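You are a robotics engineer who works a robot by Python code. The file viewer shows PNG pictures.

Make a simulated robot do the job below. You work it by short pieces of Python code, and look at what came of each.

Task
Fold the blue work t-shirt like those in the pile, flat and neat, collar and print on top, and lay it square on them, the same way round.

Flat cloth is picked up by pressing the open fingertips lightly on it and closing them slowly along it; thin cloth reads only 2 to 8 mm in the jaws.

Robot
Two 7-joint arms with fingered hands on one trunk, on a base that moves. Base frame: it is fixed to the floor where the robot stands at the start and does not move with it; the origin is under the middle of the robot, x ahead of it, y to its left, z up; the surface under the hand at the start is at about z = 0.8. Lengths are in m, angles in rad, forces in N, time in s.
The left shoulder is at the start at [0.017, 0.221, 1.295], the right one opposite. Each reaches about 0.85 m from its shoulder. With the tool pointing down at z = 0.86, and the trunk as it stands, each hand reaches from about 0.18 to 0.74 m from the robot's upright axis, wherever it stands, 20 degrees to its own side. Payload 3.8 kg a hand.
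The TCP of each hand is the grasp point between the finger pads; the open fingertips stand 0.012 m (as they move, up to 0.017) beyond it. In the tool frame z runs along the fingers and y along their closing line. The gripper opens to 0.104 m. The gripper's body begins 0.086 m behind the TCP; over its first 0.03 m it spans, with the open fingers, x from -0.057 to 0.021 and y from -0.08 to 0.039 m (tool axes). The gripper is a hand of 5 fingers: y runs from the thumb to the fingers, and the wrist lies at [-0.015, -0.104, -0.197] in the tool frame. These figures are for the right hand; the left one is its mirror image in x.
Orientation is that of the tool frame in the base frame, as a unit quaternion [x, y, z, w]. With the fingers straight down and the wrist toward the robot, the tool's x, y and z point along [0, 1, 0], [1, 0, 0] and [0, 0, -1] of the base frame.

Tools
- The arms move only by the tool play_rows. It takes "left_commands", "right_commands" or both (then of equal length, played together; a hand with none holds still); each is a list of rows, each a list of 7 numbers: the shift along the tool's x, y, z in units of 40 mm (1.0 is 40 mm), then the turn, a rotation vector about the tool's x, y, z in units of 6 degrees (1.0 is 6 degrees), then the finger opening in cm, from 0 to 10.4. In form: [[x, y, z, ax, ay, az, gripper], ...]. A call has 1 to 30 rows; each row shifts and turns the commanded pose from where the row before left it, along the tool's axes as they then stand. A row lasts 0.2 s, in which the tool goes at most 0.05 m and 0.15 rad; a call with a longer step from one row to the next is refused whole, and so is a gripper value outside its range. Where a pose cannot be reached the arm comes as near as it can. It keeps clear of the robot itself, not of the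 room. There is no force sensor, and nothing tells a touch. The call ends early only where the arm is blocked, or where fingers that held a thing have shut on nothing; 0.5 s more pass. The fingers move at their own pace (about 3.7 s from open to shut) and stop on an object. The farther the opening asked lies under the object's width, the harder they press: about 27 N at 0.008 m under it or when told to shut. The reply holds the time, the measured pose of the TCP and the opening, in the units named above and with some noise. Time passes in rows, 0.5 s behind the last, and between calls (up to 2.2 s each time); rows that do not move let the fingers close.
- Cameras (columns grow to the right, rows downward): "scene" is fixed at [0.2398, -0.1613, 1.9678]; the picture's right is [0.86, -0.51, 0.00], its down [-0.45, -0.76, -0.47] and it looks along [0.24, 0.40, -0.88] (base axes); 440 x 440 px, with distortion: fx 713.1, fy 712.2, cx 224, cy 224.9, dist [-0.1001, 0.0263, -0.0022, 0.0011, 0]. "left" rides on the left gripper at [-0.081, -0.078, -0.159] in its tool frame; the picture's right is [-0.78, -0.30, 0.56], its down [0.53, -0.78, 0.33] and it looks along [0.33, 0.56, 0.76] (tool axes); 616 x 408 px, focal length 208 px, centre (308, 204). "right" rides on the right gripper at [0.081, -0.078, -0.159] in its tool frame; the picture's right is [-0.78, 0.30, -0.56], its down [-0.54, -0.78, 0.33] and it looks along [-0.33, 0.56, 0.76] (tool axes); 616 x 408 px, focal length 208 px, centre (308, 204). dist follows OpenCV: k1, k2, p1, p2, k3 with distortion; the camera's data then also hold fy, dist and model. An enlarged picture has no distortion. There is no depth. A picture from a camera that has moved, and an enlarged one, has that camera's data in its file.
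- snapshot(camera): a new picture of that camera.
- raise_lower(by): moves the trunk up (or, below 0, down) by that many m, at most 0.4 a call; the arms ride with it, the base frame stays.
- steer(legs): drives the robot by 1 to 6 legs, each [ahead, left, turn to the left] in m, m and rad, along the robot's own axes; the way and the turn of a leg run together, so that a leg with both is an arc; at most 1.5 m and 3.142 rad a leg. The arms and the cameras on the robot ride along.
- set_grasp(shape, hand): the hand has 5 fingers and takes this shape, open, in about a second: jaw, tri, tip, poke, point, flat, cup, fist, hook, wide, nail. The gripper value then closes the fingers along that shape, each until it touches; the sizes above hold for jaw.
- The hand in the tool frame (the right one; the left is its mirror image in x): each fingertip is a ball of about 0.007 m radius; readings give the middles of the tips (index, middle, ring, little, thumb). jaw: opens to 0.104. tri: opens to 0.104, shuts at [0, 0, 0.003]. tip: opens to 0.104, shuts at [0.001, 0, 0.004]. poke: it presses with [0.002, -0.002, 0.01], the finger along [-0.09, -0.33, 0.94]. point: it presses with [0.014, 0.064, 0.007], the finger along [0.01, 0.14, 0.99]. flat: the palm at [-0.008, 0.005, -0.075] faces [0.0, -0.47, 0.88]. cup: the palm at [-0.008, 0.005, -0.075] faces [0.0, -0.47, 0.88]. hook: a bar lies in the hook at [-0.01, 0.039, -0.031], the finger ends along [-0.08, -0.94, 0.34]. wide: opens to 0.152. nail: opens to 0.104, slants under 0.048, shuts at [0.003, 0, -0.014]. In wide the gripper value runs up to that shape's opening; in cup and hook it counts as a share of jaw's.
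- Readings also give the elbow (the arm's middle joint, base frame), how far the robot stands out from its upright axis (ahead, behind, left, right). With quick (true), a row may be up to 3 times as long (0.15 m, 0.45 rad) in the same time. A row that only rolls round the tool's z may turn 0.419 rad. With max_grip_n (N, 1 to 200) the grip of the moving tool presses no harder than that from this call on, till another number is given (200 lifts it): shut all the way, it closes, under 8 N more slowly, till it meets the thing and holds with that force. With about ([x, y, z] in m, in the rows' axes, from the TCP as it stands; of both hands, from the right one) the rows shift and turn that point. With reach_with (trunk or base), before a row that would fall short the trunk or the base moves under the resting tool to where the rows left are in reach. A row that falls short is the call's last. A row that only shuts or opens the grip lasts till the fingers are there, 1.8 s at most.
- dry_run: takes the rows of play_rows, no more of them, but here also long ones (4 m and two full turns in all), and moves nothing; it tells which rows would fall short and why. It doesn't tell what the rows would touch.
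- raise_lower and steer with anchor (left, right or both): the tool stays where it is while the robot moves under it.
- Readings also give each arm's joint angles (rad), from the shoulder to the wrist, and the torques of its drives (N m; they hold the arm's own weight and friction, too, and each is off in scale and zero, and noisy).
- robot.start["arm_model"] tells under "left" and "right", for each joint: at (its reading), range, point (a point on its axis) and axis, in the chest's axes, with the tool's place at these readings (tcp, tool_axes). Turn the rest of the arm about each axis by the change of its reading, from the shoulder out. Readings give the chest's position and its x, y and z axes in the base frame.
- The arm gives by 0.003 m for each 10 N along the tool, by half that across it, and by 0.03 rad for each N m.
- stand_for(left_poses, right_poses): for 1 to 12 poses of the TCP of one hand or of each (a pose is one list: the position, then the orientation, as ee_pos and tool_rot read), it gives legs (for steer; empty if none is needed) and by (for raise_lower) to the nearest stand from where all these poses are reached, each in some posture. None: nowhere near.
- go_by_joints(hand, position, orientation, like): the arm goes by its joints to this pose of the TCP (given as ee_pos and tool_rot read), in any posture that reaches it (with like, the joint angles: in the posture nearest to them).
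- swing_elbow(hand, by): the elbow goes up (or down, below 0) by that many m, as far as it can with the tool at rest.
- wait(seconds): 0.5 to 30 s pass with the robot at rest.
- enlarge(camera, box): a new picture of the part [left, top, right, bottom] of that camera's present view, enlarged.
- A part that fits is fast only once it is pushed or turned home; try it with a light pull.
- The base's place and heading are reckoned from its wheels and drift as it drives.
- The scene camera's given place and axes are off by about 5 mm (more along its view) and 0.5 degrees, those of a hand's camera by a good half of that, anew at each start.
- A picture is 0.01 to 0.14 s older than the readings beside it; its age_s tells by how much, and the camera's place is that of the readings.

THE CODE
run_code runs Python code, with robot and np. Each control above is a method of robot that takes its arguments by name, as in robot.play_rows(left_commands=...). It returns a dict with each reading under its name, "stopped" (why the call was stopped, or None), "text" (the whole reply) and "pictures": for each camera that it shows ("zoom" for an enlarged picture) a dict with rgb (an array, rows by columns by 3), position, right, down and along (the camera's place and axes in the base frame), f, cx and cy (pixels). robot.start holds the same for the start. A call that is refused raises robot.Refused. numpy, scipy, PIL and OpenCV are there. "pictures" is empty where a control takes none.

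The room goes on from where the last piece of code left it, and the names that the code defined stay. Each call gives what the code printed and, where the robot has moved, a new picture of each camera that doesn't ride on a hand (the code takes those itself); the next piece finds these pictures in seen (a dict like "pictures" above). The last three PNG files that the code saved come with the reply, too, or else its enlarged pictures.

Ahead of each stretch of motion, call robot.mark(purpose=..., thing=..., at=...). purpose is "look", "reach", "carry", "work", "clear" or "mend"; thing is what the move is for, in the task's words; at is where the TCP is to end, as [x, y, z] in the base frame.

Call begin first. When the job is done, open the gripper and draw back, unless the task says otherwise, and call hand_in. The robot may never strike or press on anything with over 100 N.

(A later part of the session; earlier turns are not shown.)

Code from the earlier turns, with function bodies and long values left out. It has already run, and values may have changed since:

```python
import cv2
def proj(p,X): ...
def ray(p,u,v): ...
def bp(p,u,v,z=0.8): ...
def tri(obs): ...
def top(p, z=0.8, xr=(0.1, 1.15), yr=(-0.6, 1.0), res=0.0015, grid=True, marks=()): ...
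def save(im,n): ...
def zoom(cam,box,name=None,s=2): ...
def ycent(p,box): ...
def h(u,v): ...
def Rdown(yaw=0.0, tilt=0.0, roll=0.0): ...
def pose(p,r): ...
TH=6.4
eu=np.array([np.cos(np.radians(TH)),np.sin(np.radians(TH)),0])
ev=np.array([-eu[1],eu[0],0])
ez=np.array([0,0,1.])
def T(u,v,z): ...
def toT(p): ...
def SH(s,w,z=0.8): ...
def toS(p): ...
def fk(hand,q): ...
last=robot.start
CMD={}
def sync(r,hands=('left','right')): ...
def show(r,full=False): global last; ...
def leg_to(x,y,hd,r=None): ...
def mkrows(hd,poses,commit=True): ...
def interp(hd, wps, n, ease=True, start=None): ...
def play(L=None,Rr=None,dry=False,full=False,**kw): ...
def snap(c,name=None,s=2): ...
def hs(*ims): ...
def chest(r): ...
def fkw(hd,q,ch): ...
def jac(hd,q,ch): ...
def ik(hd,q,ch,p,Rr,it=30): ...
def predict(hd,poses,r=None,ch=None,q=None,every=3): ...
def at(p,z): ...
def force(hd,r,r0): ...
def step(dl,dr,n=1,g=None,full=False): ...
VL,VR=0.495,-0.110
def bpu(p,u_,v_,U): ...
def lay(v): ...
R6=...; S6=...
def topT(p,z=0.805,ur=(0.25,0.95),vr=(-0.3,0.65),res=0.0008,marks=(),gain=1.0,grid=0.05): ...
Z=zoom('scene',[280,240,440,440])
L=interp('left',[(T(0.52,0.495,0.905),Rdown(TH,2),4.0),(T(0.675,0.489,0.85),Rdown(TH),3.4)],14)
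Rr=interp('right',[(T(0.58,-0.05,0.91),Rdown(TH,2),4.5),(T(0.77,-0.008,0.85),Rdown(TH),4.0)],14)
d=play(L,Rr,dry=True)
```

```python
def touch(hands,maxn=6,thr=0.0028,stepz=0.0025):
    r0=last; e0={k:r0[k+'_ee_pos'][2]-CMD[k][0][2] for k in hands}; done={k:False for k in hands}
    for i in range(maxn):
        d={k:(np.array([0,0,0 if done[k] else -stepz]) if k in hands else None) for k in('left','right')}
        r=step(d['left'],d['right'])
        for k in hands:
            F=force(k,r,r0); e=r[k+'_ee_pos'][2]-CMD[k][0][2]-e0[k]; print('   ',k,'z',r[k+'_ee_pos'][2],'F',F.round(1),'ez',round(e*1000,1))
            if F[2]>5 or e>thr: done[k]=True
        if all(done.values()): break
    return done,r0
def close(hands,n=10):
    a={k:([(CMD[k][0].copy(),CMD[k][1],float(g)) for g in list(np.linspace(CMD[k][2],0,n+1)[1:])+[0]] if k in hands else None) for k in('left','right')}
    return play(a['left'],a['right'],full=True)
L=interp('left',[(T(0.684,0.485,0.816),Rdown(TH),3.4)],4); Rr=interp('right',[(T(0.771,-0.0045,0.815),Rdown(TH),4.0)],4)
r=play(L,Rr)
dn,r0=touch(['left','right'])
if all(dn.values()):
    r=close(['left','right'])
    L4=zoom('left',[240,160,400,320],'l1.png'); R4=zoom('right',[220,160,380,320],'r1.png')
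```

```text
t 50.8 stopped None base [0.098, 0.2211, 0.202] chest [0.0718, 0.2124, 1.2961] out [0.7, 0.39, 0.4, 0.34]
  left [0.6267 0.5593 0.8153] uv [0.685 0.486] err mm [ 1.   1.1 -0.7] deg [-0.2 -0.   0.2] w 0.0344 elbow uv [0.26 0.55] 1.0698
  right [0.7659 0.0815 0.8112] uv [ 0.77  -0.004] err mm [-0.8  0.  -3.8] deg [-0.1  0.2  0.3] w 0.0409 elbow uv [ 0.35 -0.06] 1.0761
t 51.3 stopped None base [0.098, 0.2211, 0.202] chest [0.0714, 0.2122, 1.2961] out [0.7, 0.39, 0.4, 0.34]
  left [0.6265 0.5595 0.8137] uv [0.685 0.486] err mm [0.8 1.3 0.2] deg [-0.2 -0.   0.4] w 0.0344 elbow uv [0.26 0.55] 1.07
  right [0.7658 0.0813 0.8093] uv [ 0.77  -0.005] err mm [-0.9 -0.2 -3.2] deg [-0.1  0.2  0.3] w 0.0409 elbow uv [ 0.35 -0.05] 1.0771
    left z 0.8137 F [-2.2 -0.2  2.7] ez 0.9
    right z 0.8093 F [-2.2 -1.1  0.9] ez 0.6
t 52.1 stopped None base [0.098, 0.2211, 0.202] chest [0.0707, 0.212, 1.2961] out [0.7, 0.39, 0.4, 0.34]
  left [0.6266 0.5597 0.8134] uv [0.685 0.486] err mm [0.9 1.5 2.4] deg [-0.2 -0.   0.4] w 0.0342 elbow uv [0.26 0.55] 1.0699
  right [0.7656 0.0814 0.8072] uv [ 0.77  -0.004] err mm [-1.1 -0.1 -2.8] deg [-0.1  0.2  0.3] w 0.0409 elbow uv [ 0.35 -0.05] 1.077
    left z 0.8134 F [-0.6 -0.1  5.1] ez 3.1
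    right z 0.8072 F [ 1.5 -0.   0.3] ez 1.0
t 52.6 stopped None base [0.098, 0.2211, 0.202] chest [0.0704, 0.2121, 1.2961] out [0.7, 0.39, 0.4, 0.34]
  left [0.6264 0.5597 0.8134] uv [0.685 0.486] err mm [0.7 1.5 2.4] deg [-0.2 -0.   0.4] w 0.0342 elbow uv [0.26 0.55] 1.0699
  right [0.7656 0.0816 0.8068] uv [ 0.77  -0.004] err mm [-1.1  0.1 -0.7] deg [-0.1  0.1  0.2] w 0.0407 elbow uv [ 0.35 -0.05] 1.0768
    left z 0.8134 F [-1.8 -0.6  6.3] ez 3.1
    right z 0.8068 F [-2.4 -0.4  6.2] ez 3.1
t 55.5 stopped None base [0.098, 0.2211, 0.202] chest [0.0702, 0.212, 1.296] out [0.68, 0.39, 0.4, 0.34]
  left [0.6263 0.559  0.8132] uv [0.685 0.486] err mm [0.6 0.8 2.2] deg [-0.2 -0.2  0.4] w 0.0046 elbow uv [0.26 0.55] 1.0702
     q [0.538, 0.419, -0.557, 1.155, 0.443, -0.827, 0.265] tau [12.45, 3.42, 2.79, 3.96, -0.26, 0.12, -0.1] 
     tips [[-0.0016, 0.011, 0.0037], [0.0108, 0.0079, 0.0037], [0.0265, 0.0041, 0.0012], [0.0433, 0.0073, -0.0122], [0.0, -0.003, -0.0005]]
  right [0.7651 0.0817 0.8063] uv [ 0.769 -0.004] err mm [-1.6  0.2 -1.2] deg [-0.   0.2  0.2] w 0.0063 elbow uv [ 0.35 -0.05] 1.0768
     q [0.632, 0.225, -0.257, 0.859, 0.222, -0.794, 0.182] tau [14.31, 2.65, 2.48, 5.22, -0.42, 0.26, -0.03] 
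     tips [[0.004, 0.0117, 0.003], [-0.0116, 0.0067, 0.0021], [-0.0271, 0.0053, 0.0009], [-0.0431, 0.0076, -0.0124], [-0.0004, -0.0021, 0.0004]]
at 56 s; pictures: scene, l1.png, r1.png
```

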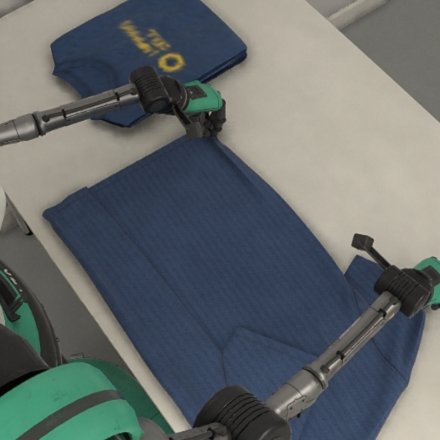

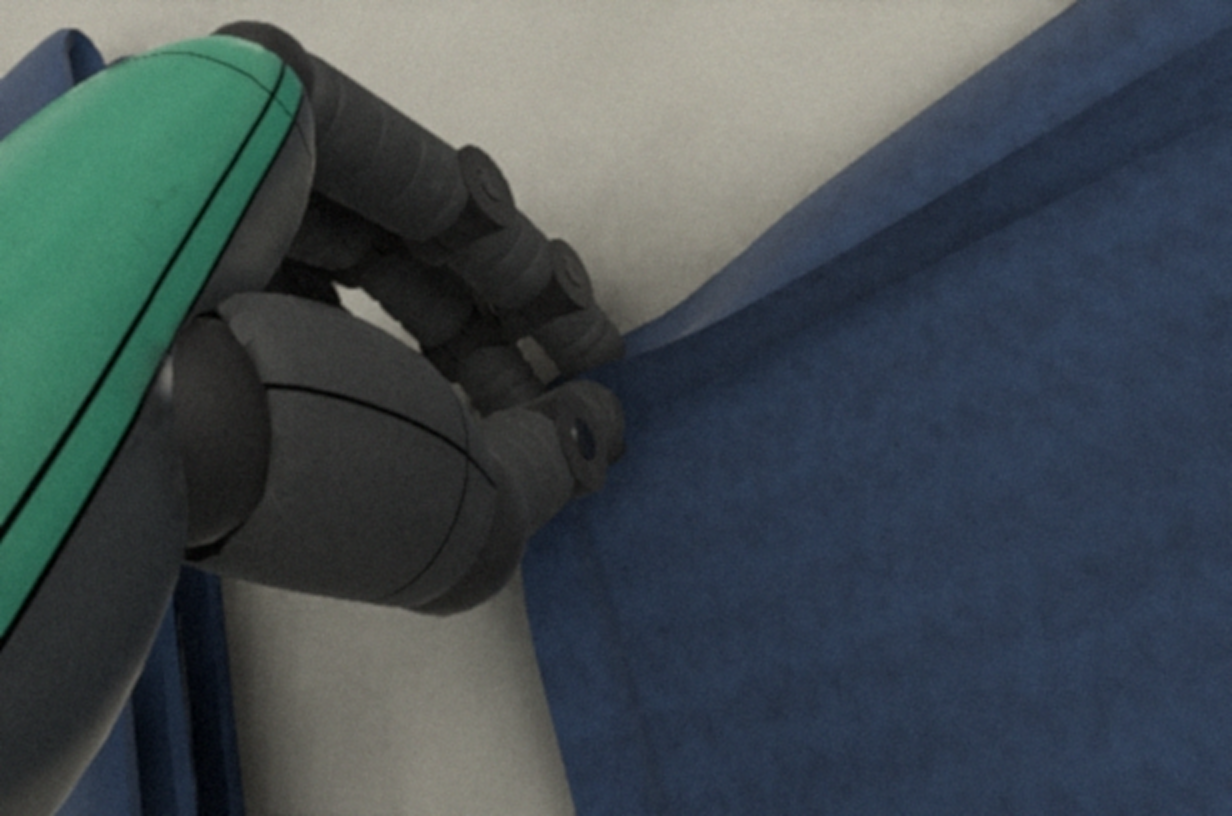

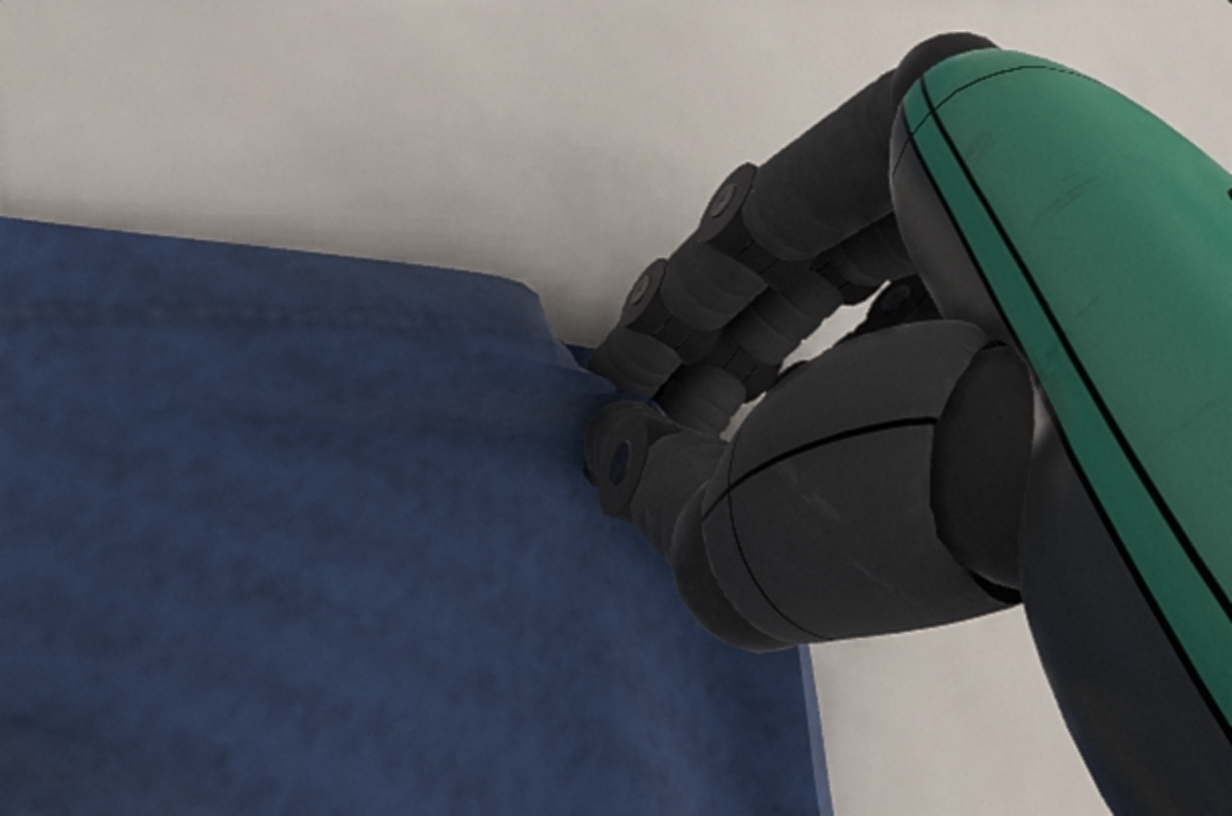

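```python
S7=snap('scene'); save(topT(S7,gain=1.8),'t0.png')
robot.mark(purpose='work',thing='blue work t-shirt',at=[float(x) for x in T(0.44,-0.005,0.83)])
L=interp('left',[(T(0.680,0.486,0.838),Rdown(TH,2),0),(T(0.660,0.487,0.866),Rdown(TH,6),0),(T(0.622,0.487,0.880),Rdown(TH,12),0)],12)
Rr=interp('right',[(T(0.768,-0.005,0.865),Rdown(TH,2),0),(T(0.712,-0.005,0.945),Rdown(TH,6),0),(T(0.625,-0.005,0.978),Rdown(TH,12),0)],12)
print([round(float(np.linalg.norm(a[0]-b[0])),3) for a,b in zip(L,Rr)])
r=play(L,Rr,full=True)
S7=snap('scene'); save(topT(S7,gain=1.8),'t1.png'); L7=snap('left','l1.png')
```

```text
[0.497, 0.498, 0.499, 0.5, 0.501, 0.501, 0.501, 0.501, 0.501, 0.501, 0.502, 0.502]
t 59.0 stopped None base [0.098, 0.2211, 0.202] chest [0.071, 0.2124, 1.296] out [0.57, 0.39, 0.46, 0.4]
  left [0.5641 0.5546 0.8794] uv [0.622 0.488] err mm [ 0.3  1.3 -0.6] deg [-0.3 -0.1  0.3] w 0.0029 elbow uv [0.16 0.59] 1.059
     q [0.178, 0.628, -0.408, 1.738, 0.288, -0.82, 0.475] tau [10.59, 5.57, 5.2, 6.46, -0.21, 0.65, 0.0] 
     tips [[-0.0116, 0.0099, 0.0041], [0.0112, 0.0077, 0.0027], [0.0271, 0.0026, 0.0005], [0.0425, 0.0061, -0.012], [-0.0048, -0.0027, 0.0012]]
  right [0.6211 0.0654 0.9762] uv [ 0.625 -0.004] err mm [-0.6  0.7 -1.8] deg [ 0.   0.5 -0.1] w 0.0013 elbow uv [ 0.2  -0.13] 1.0279
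     q [0.026, 0.417, -0.08, 2.107, 0.152, -1.239, 0.382] tau [9.8, 4.38, 4.24, 6.42, -0.46, 0.69, 0.01] 
     tips [[0.0035, 0.011, 0.0046], [-0.0118, 0.0058, 0.0029], [-0.0278, 0.0025, 0.0002], [-0.0423, 0.0032, -0.0121], [-0.0001, -0.0021, 0.0009]]
at 60 s; pictures: scene, t0.png, t1.png, l1.png
```

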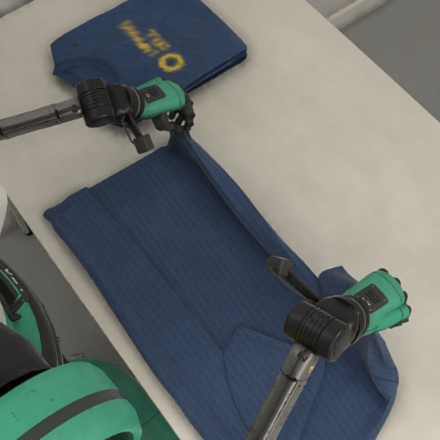

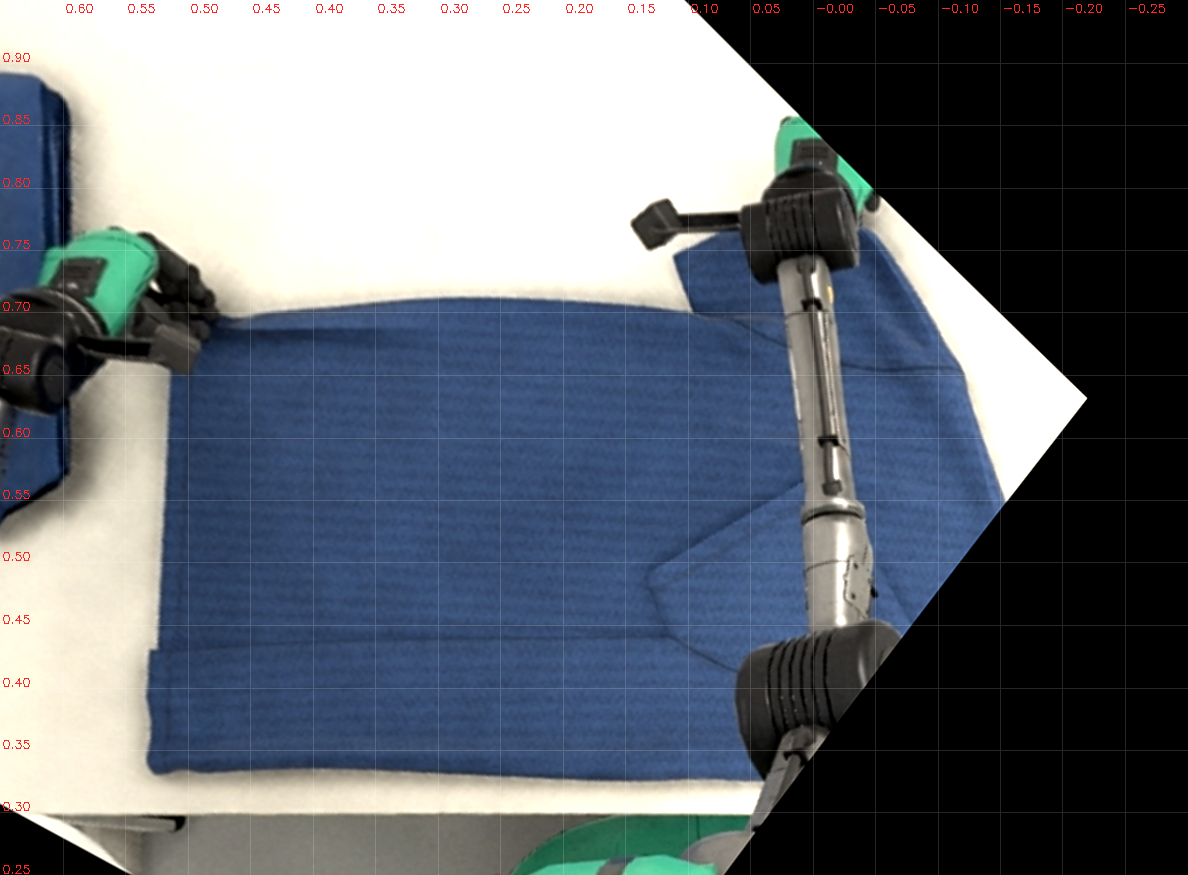

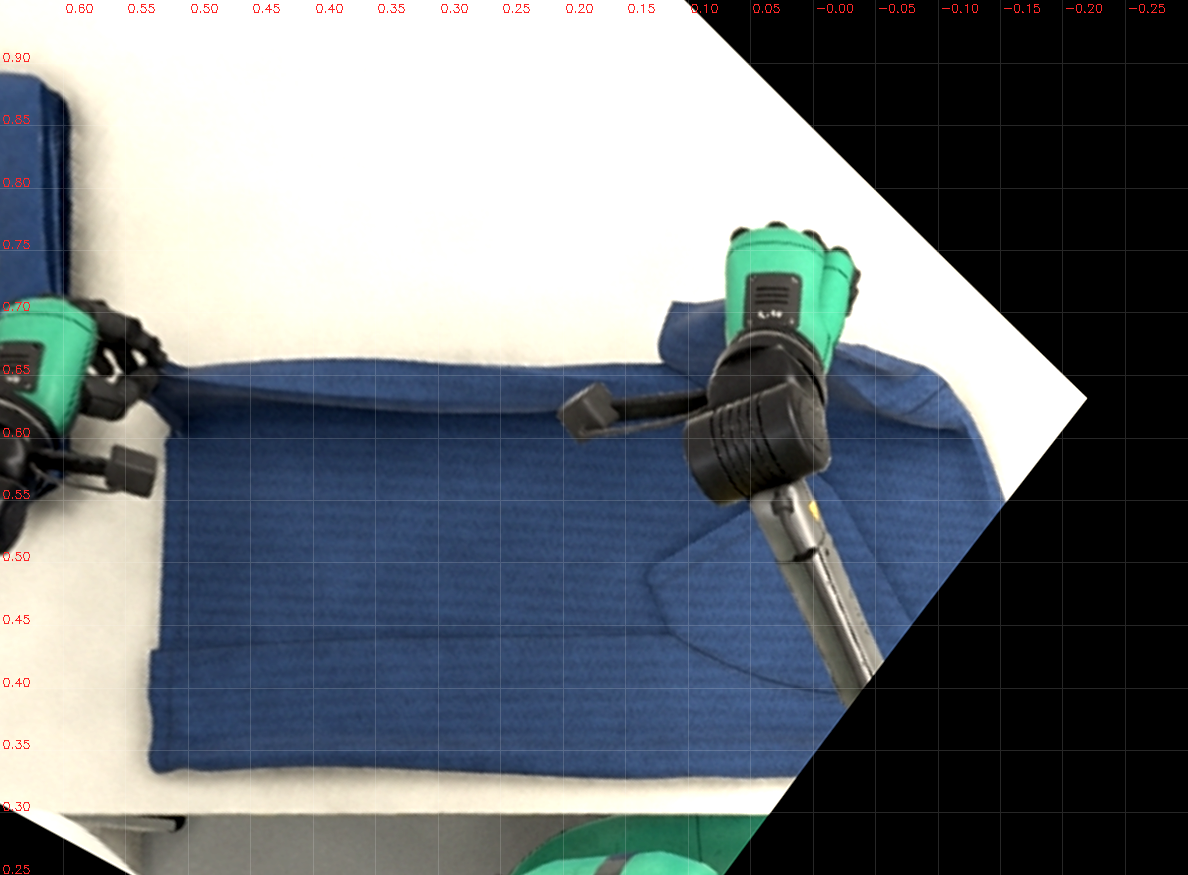

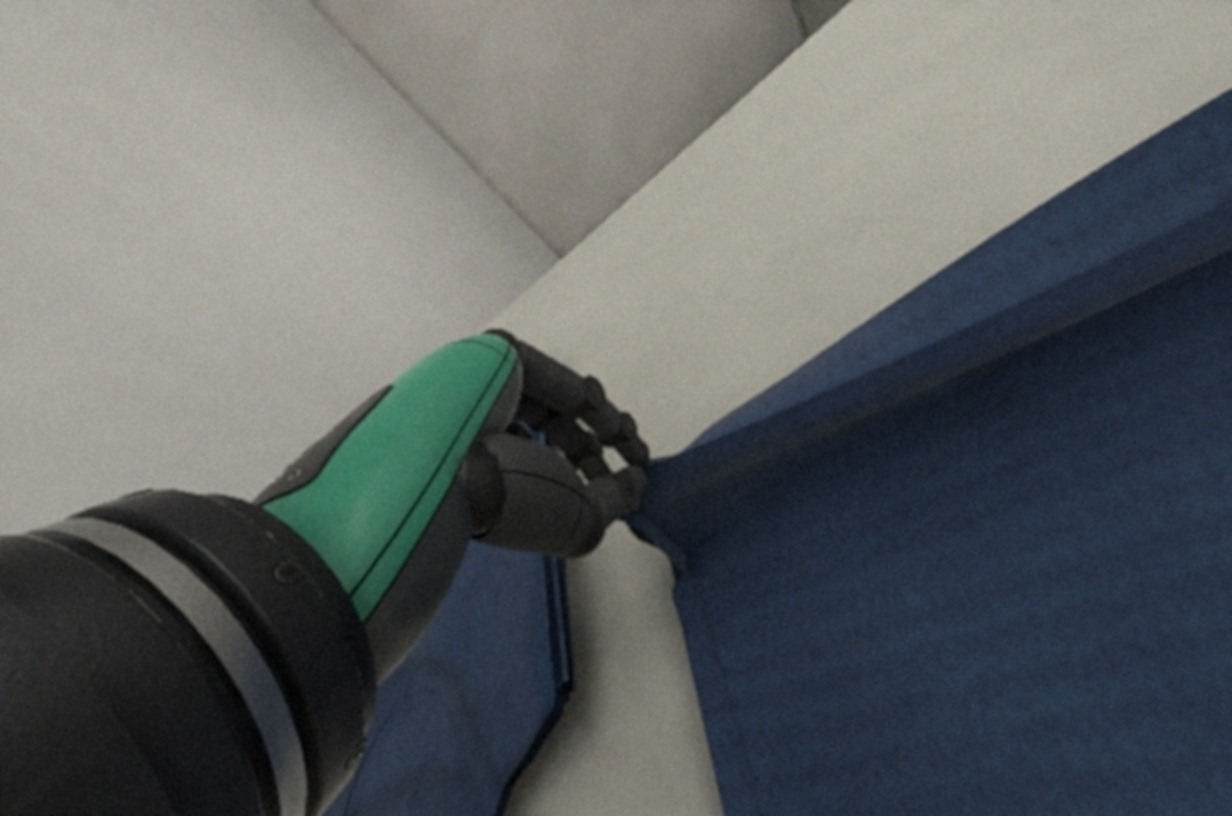

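```python
def bright(z,name,s=2,g=1.9): save(np.clip((cv2.resize(z['rgb'],None,fx=s,fy=s,interpolation=cv2.INTER_CUBIC)-15.)*g,0,255).astype(np.uint8),name)
Z=zoom('scene',[150,100,370,320]); bright(Z,'z.png'); R7=snap('right'); bright(R7,'r1.png')
```

```text
at 60 s; pictures: z.png, r1.png
```

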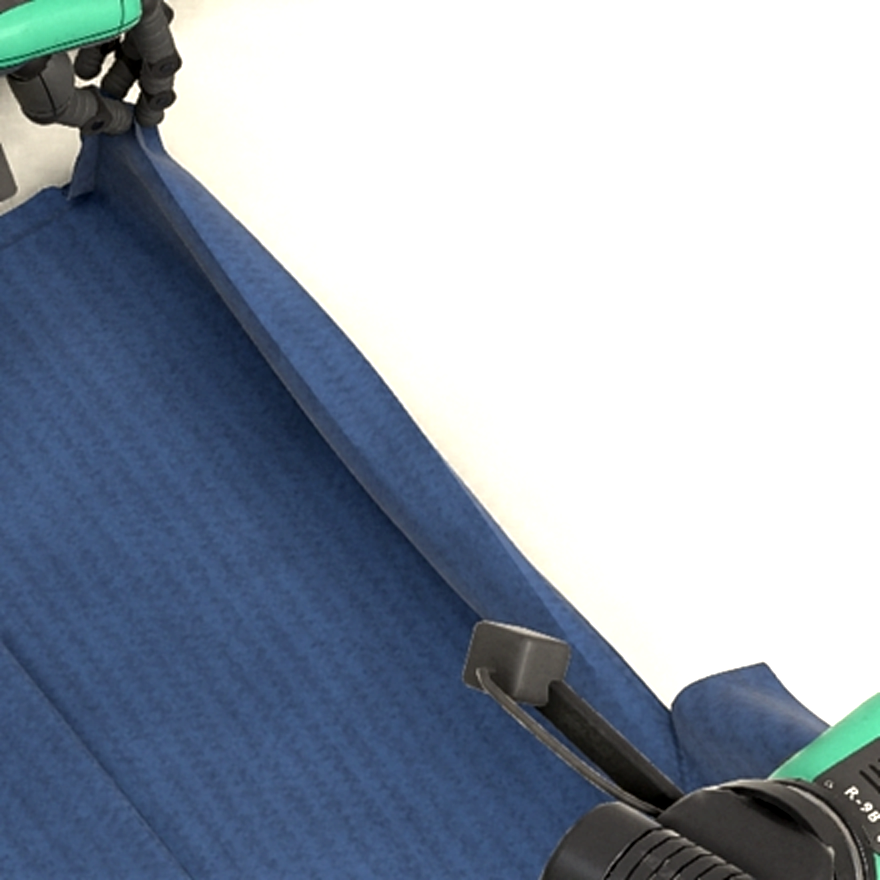

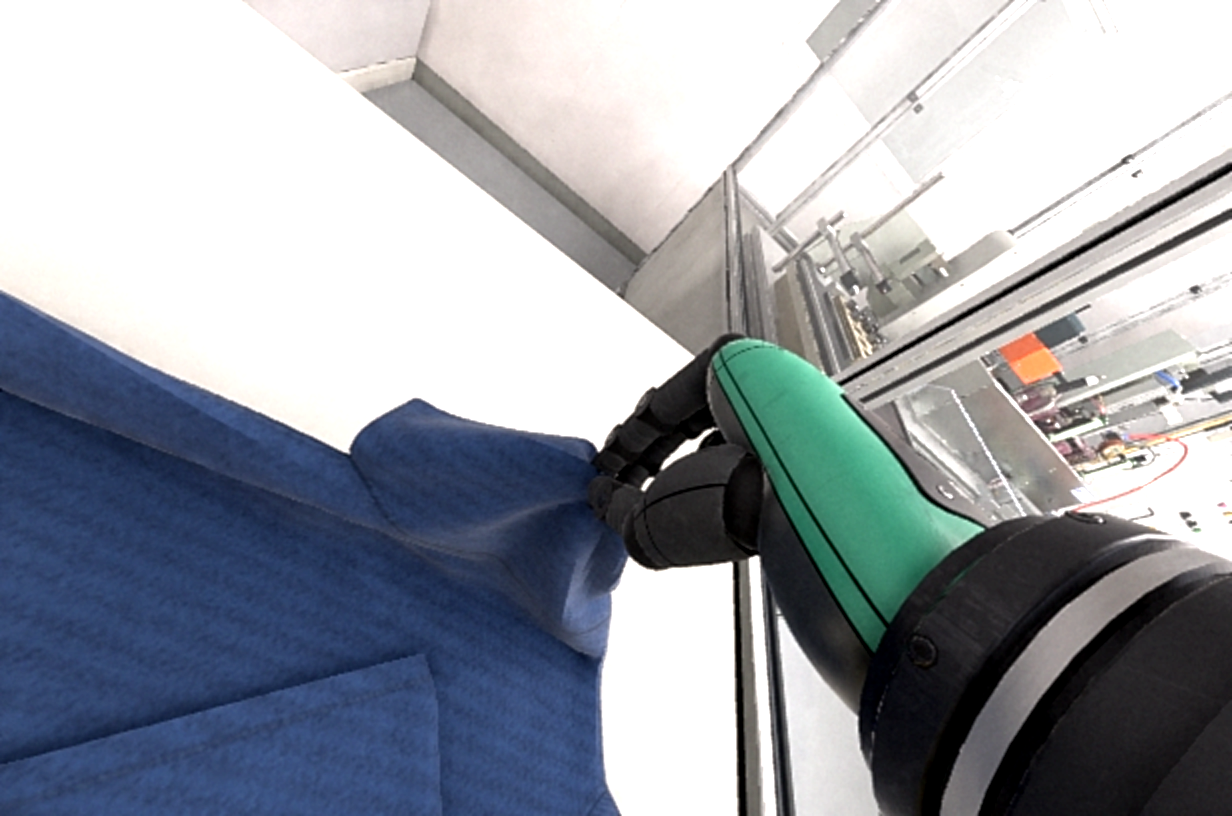

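```python
L=interp('left',[(T(0.590,0.489,0.884),Rdown(TH,18),0),(T(0.552,0.490,0.862),Rdown(TH,27),0)],10)
Rr=interp('right',[(T(0.555,-0.020,0.980),Rdown(TH,15),0),(T(0.480,-0.022,0.922),Rdown(TH,20),0)],10)
print([round(float(np.linalg.norm(a[0]-b[0])),3) for a,b in zip(L,Rr)])
d=play(L,Rr,dry=True)
if 'every row' in d['text']:
    r=play(L,Rr,full=True)
    S7=snap('scene'); save(topT(S7,gain=1.8),'t1.png'); R7=snap('right'); bright(R7,'r1.png'); L7=snap('left'); bright(L7,'l1.png')
```

```text
[0.505, 0.509, 0.514, 0.518, 0.52, 0.522, 0.522, 0.522, 0.521, 0.521]
every row is in reach
left fingertips at the last pose, as now bent (base frame): [[0.506, 0.539, 0.863], [0.501, 0.561, 0.862], [0.494, 0.576, 0.862], [0.488, 0.592, 0.875], [0.493, 0.545, 0.86]]
right fingertips at the last pose, as now bent (base frame): [[0.491, 0.036, 0.92], [0.487, 0.022, 0.92], [0.484, 0.005, 0.921], [0.484, -0.01, 0.933], [0.477, 0.032, 0.919]]
t 62.8 stopped None base [0.098, 0.2211, 0.202] chest [0.0716, 0.2124, 1.2961] out [0.49, 0.39, 0.45, 0.38]
  left [0.4942 0.549  0.8624] uv [0.552 0.49 ] err mm [0.3 0.5 0.4] deg [-0.1 -0.2  0.2] w 0.0027 elbow uv [0.05 0.57] 1.0491
     q [-0.283, 0.565, -0.197, 1.918, -0.117, -0.429, 0.649] tau [6.66, 5.44, 3.74, 7.3, -0.13, 0.65, 0.03] 
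     tips [[-0.0108, 0.0097, 0.0052], [0.0112, 0.0077, 0.0027], [0.0271, 0.0026, 0.0005], [0.0425, 0.0061, -0.012], [-0.0048, -0.0027, 0.0012]]
  right [0.4791 0.0316 0.9202] uv [ 0.48  -0.022] err mm [-0.4 -0.  -1.8] deg [-0.2  0.8  0.3] w 0.0013 elbow uv [-0.   -0.12] 1.0731
     q [-0.726, 0.321, 0.073, 2.419, -0.072, -0.724, 0.431] tau [0.67, 2.83, 3.0, 7.36, -0.49, 0.8, 0.01] 
     tips [[0.0035, 0.011, 0.0046], [-0.0118, 0.0058, 0.0029], [-0.0278, 0.0025, 0.0002], [-0.0423, 0.0032, -0.0121], [-0.0001, -0.0021, 0.0009]]
at 63 s; pictures: scene, t1.png, r1.png, l1.png
```

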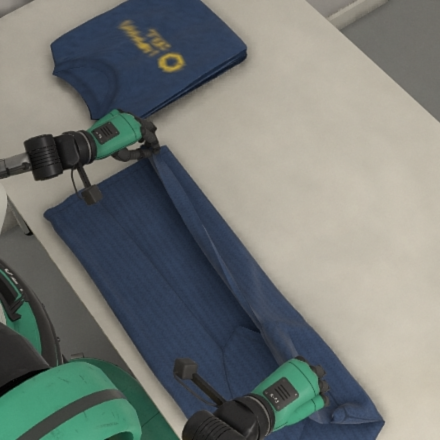

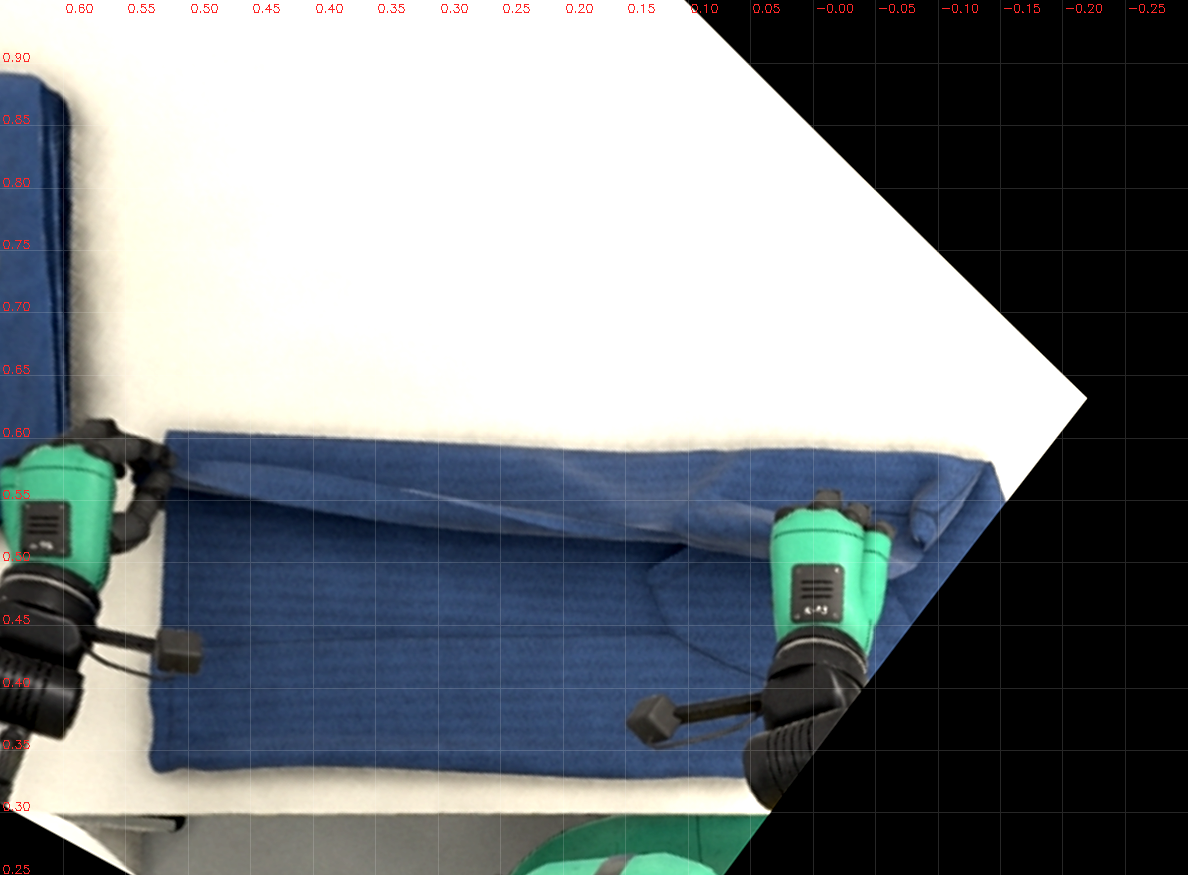

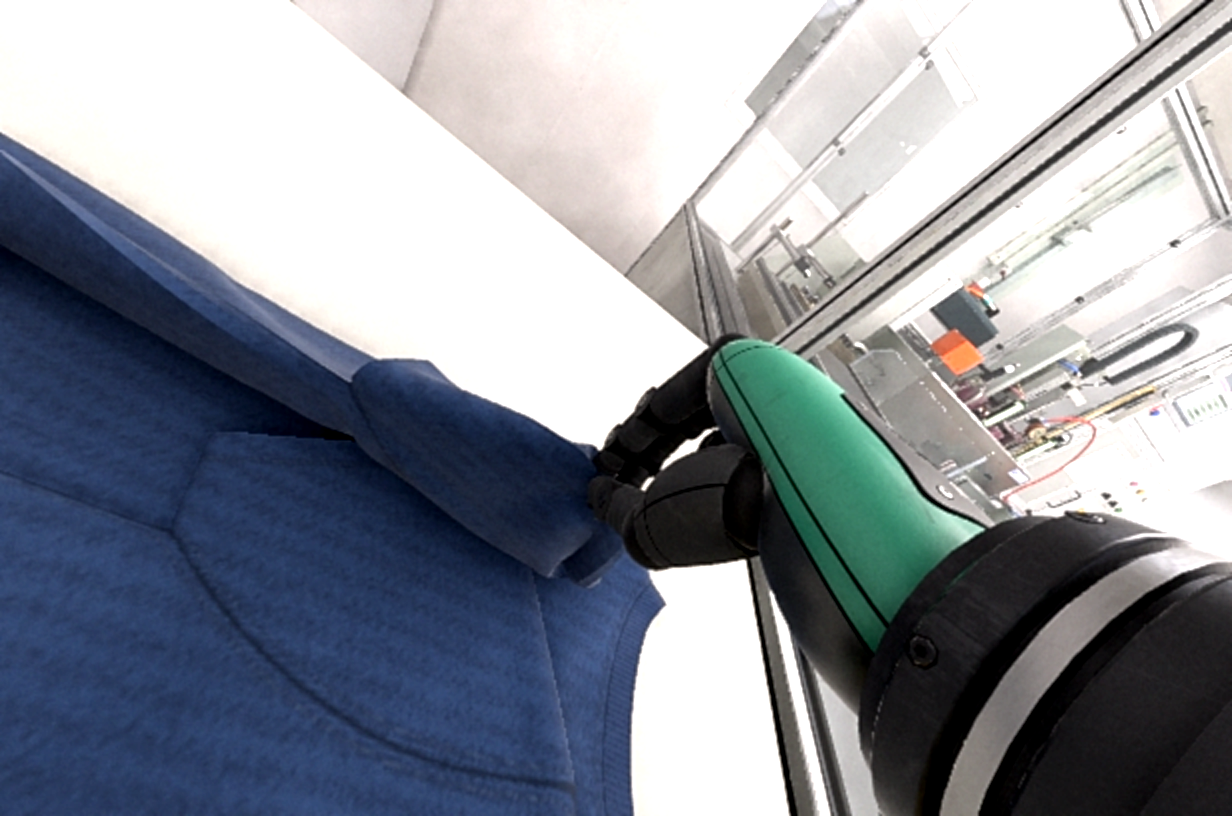

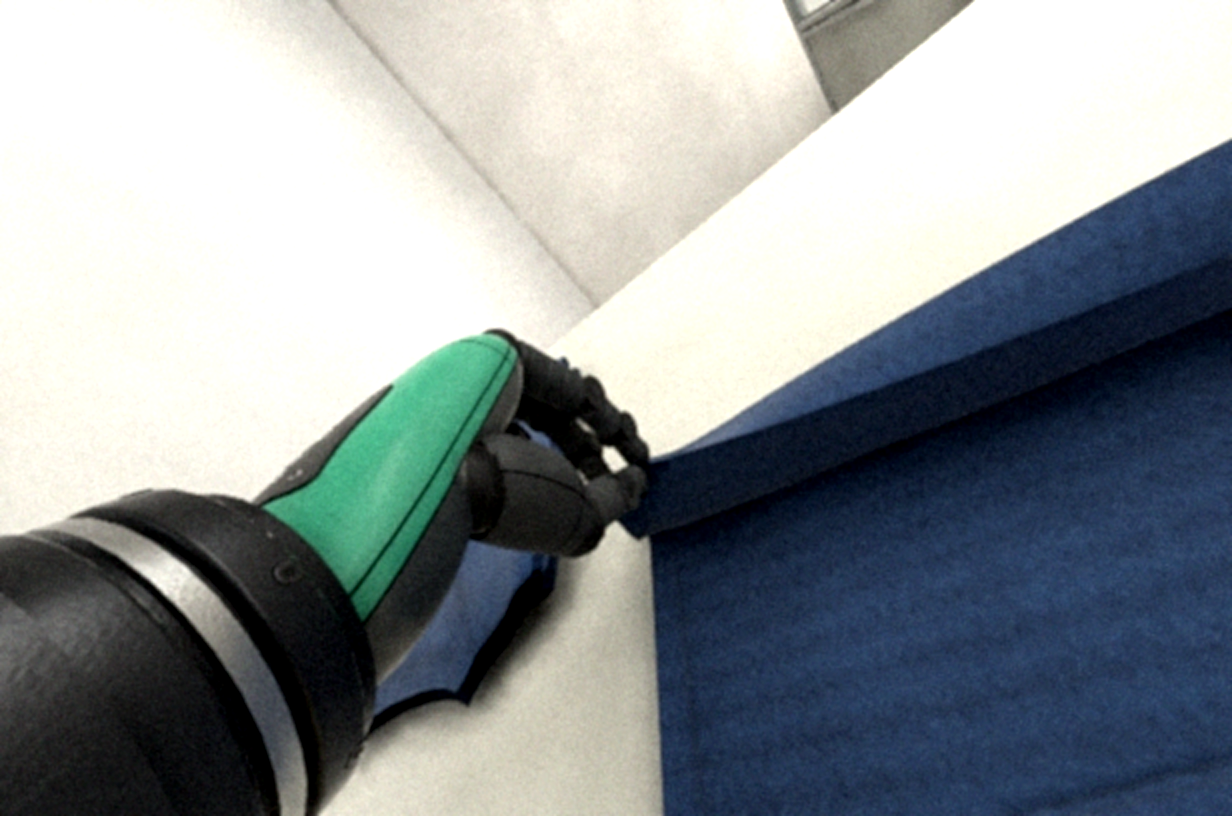

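```python
robot.mark(purpose='mend',thing='blue work t-shirt',at=[float(x) for x in T(0.635,-0.01,0.955)])
L=interp('left',[(T(0.590,0.489,0.876),Rdown(TH,22),0),(T(0.618,0.489,0.873),Rdown(TH,18),0)],8)
Rr=interp('right',[(T(0.560,-0.016,0.962),Rdown(TH,18),0),(T(0.645,-0.013,0.952),Rdown(TH,15),0)],8)
r=play(L,Rr)
S7=snap('scene'); save(topT(S7,gain=1.8),'t1.png'); R7=snap('right'); bright(R7,'r1.png')
```

```text
t 65.3 stopped None base [0.098, 0.2211, 0.202] chest [0.0715, 0.2124, 1.2958] out [0.57, 0.39, 0.46, 0.4]
  left [0.56   0.5557 0.8736] uv [0.618 0.49 ] err mm [0.4 0.9 0.6] deg [-0.2 -0.3  0.1] w 0.0027 elbow uv [0.14 0.59] 1.0561
  right [0.6421 0.0595 0.9494] uv [ 0.645 -0.012] err mm [-0.3  0.5 -2.6] deg [-0.4  0.3  0.1] w 0.0013 elbow uv [ 0.19 -0.12] 1.0248
at 66 s; pictures: scene, t1.png, r1.png
```

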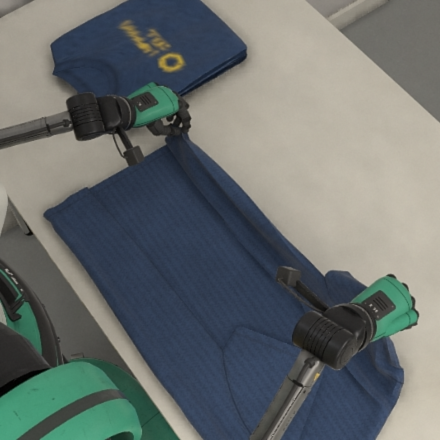

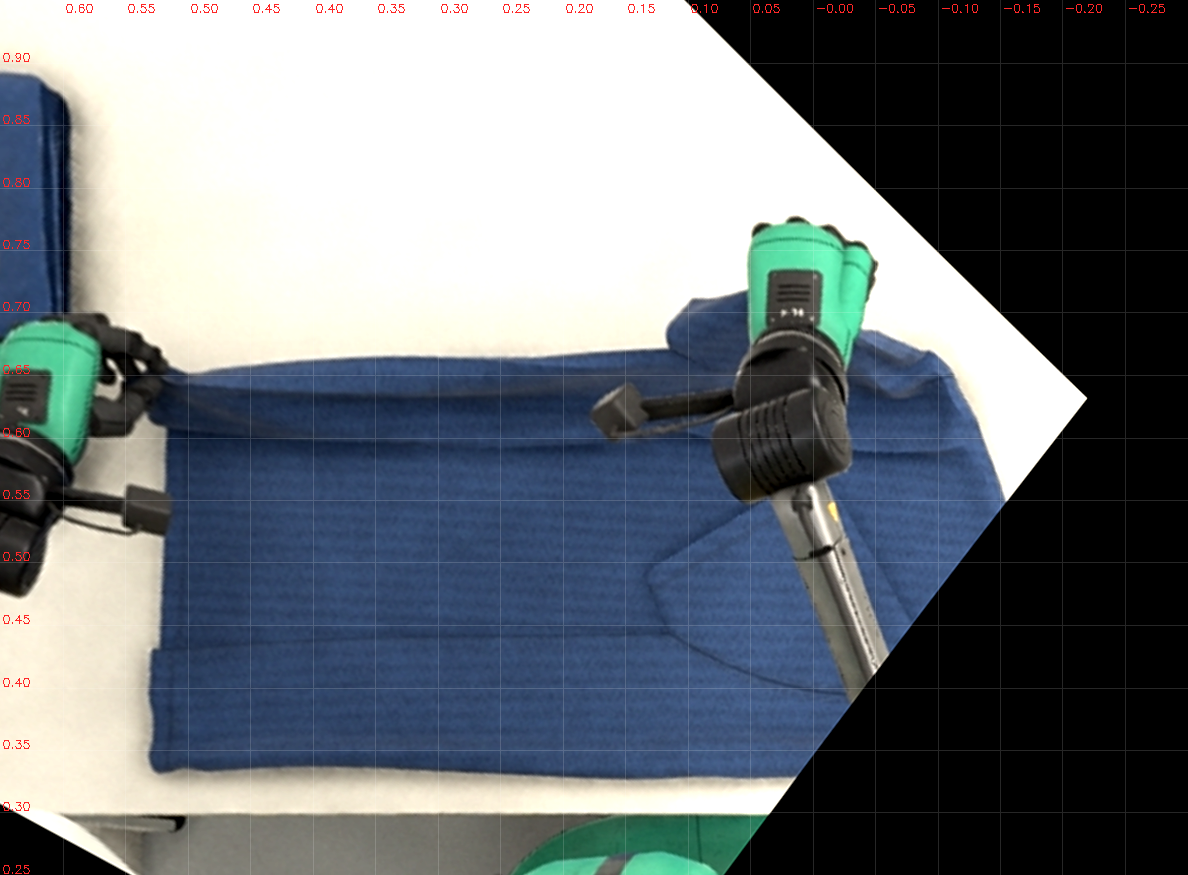

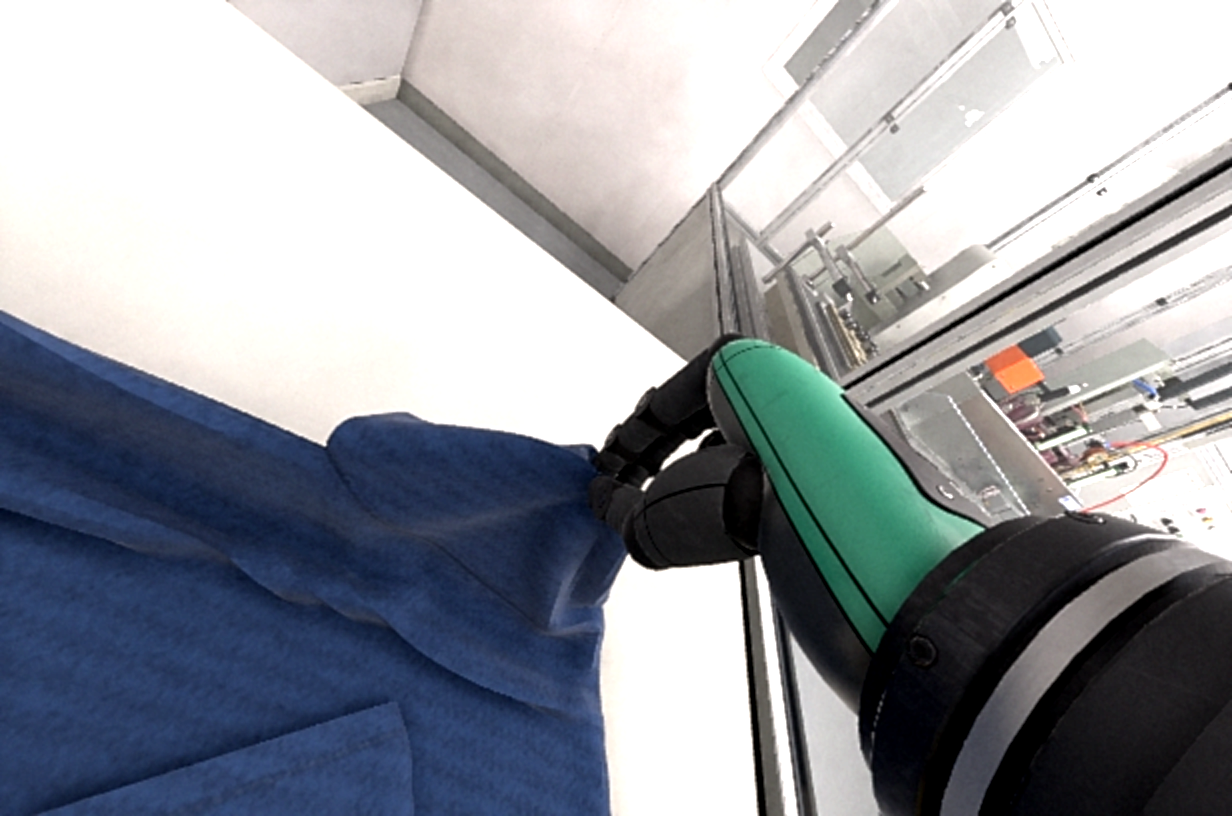

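```python
Z=zoom('scene',[140,110,240,210]); bright(Z,'z.png'); Z2=zoom('scene',[330,320,440,430]); bright(Z2,'z2.png'); L7=zoom('left',[280,160,520,340]); bright(L7,'l1.png')
```

```text
at 66 s; pictures: z.png, z2.png, l1.png
```

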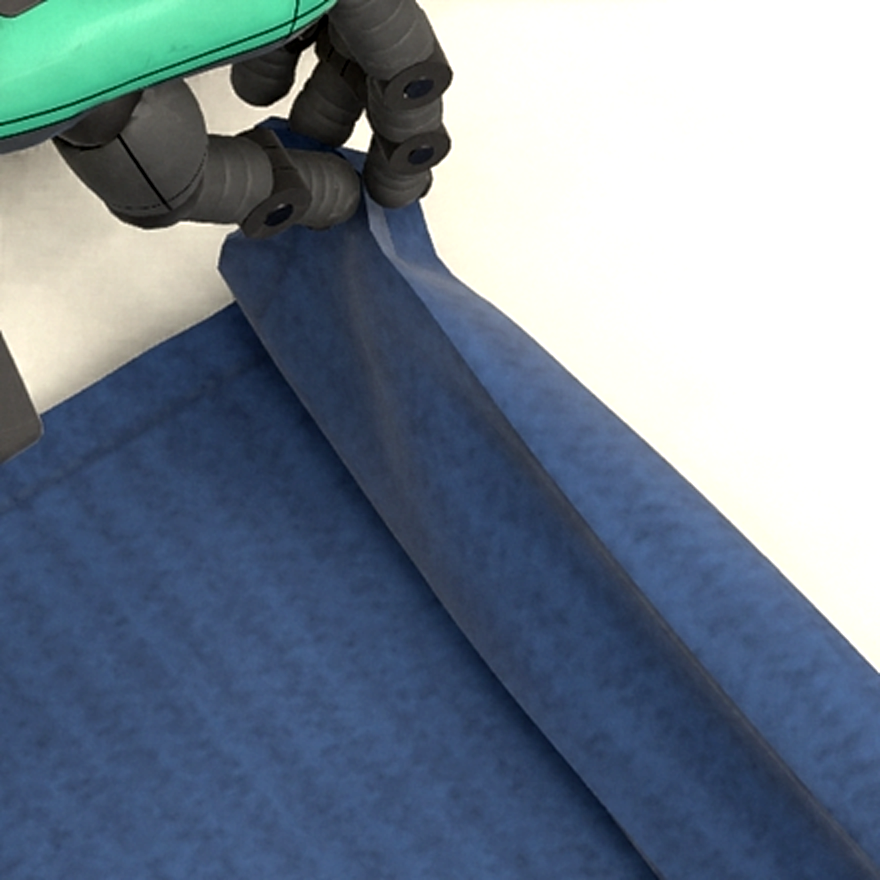

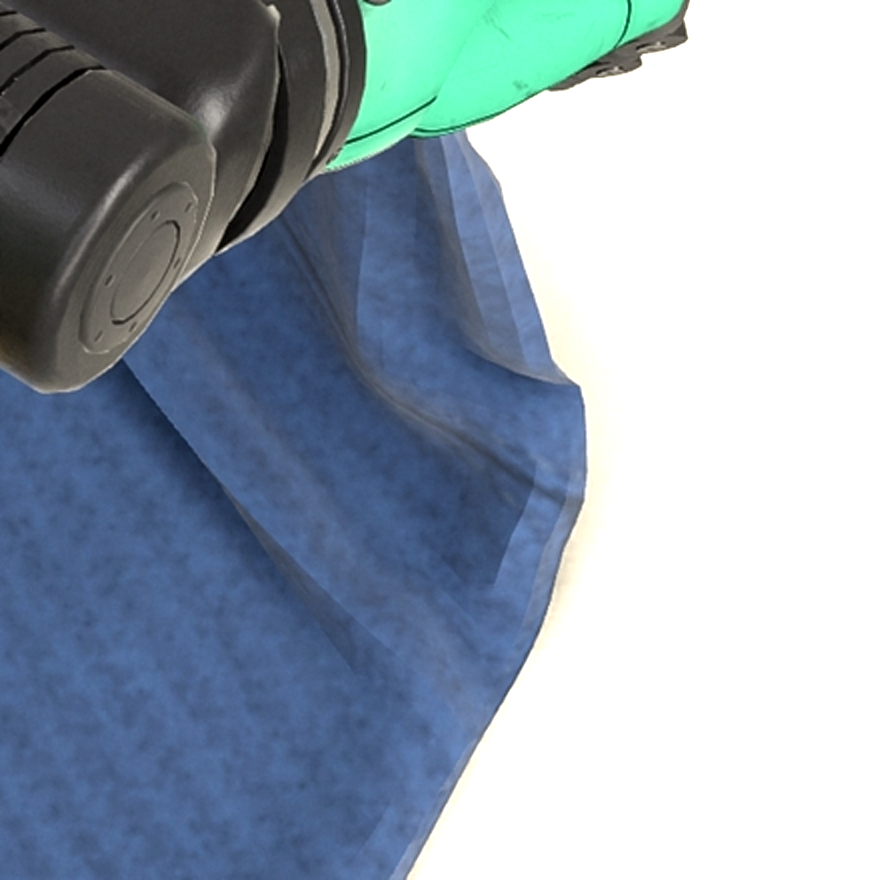

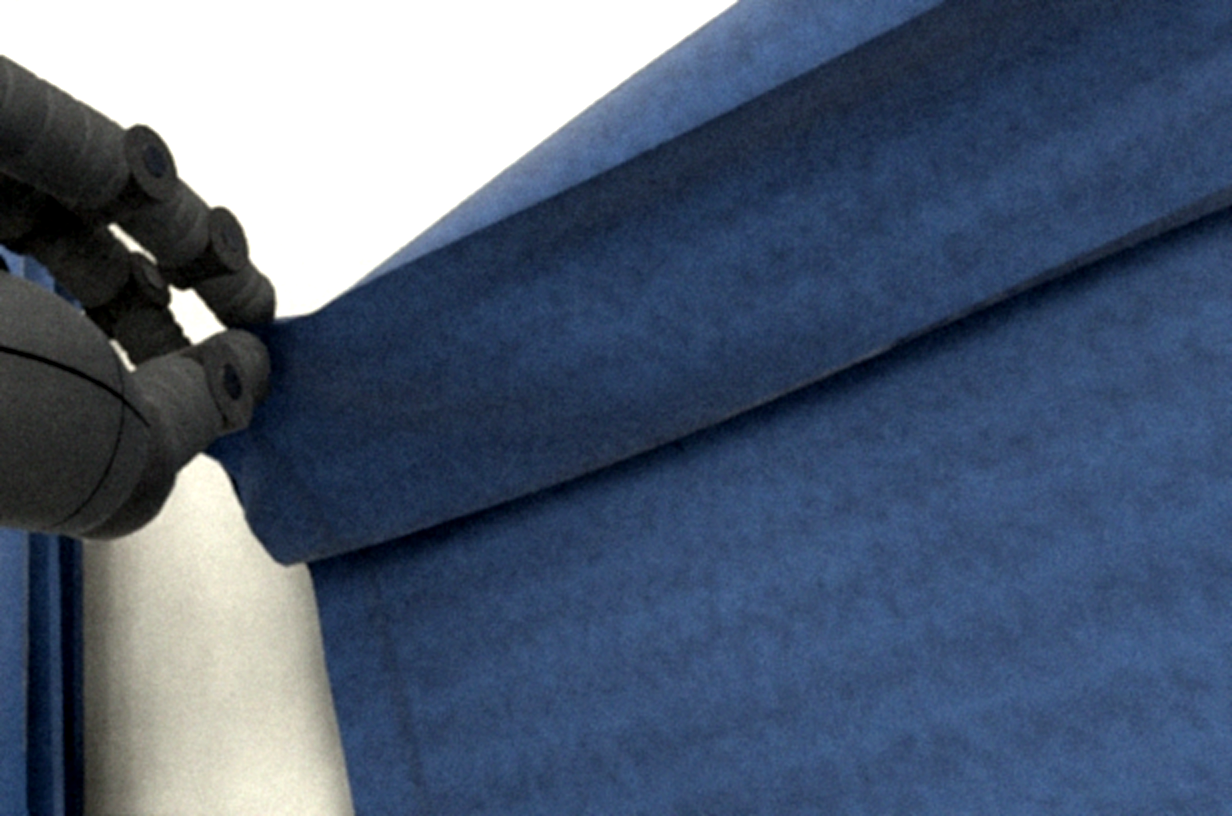

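```python
robot.mark(purpose='work',thing='blue work t-shirt',at=[float(x) for x in T(0.43,-0.01,0.835)])
L=interp('left',[(T(0.585,0.489,0.876),Rdown(TH,22),0),(T(0.558,0.489,0.862),Rdown(TH,27),0),(T(0.540,0.489,0.843),Rdown(TH,30),0)],14)
Rr=interp('right',[(T(0.585,-0.013,0.955),Rdown(TH,16),0),(T(0.51,-0.012,0.922),Rdown(TH,18),0),(T(0.445,-0.010,0.862),Rdown(TH,20),0)],14)
d=play(L,Rr,dry=True)
if 'every row' in d['text']:
    r=play(L,Rr,full=True)
    S7=snap('scene'); save(topT(S7,z=0.812,gain=1.8),'t1.png'); R7=snap('right'); bright(R7,'r1.png'); L7=snap('left'); bright(L7,'l1.png')
```

```text
every row is in reach
left fingertips at the last pose, as now bent (base frame): [[0.494, 0.537, 0.845], [0.489, 0.558, 0.844], [0.483, 0.574, 0.844], [0.476, 0.589, 0.856], [0.481, 0.542, 0.841]]
right fingertips at the last pose, as now bent (base frame): [[0.454, 0.044, 0.86], [0.45, 0.03, 0.86], [0.447, 0.013, 0.862], [0.447, -0.002, 0.874], [0.441, 0.04, 0.859]]
t 69.7 stopped None base [0.098, 0.2211, 0.202] chest [0.0717, 0.2122, 1.2954] out [0.48, 0.39, 0.42, 0.34]
  left [0.4824 0.5464 0.8434] uv [0.54  0.489] err mm [0.3 0.3 0.4] deg [0.1 0.  0.3] w 0.0027 elbow uv [0.03 0.55] 1.041
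     q [-0.346, 0.482, -0.159, 1.874, -0.236, -0.305, 0.672] tau [5.01, 3.9, 3.22, 6.99, -0.26, 0.76, 0.02] 
     tips [[-0.0105, 0.0097, 0.0051], [0.0112, 0.0077, 0.0027], [0.0271, 0.0026, 0.0005], [0.0425, 0.0061, -0.012], [-0.0048, -0.0027, 0.0012]]
  right [0.4421 0.0395 0.8602] uv [ 0.444 -0.01 ] err mm [-1.2 -0.2 -1.8] deg [0.  0.5 0.4] w 0.0013 elbow uv [-0.03 -0.1 ] 1.086
     q [-0.833, 0.223, 0.01, 2.297, -0.255, -0.492, 0.494] tau [-0.79, 2.16, 2.01, 7.67, -0.3, 0.72, 0.02] 
     tips [[0.0035, 0.011, 0.0046], [-0.0118, 0.0058, 0.0029], [-0.0278, 0.0025, 0.0002], [-0.0423, 0.0032, -0.0121], [-0.0001, -0.0021, 0.0009]]
at 70 s; pictures: scene, t1.png, r1.png, l1.png
```

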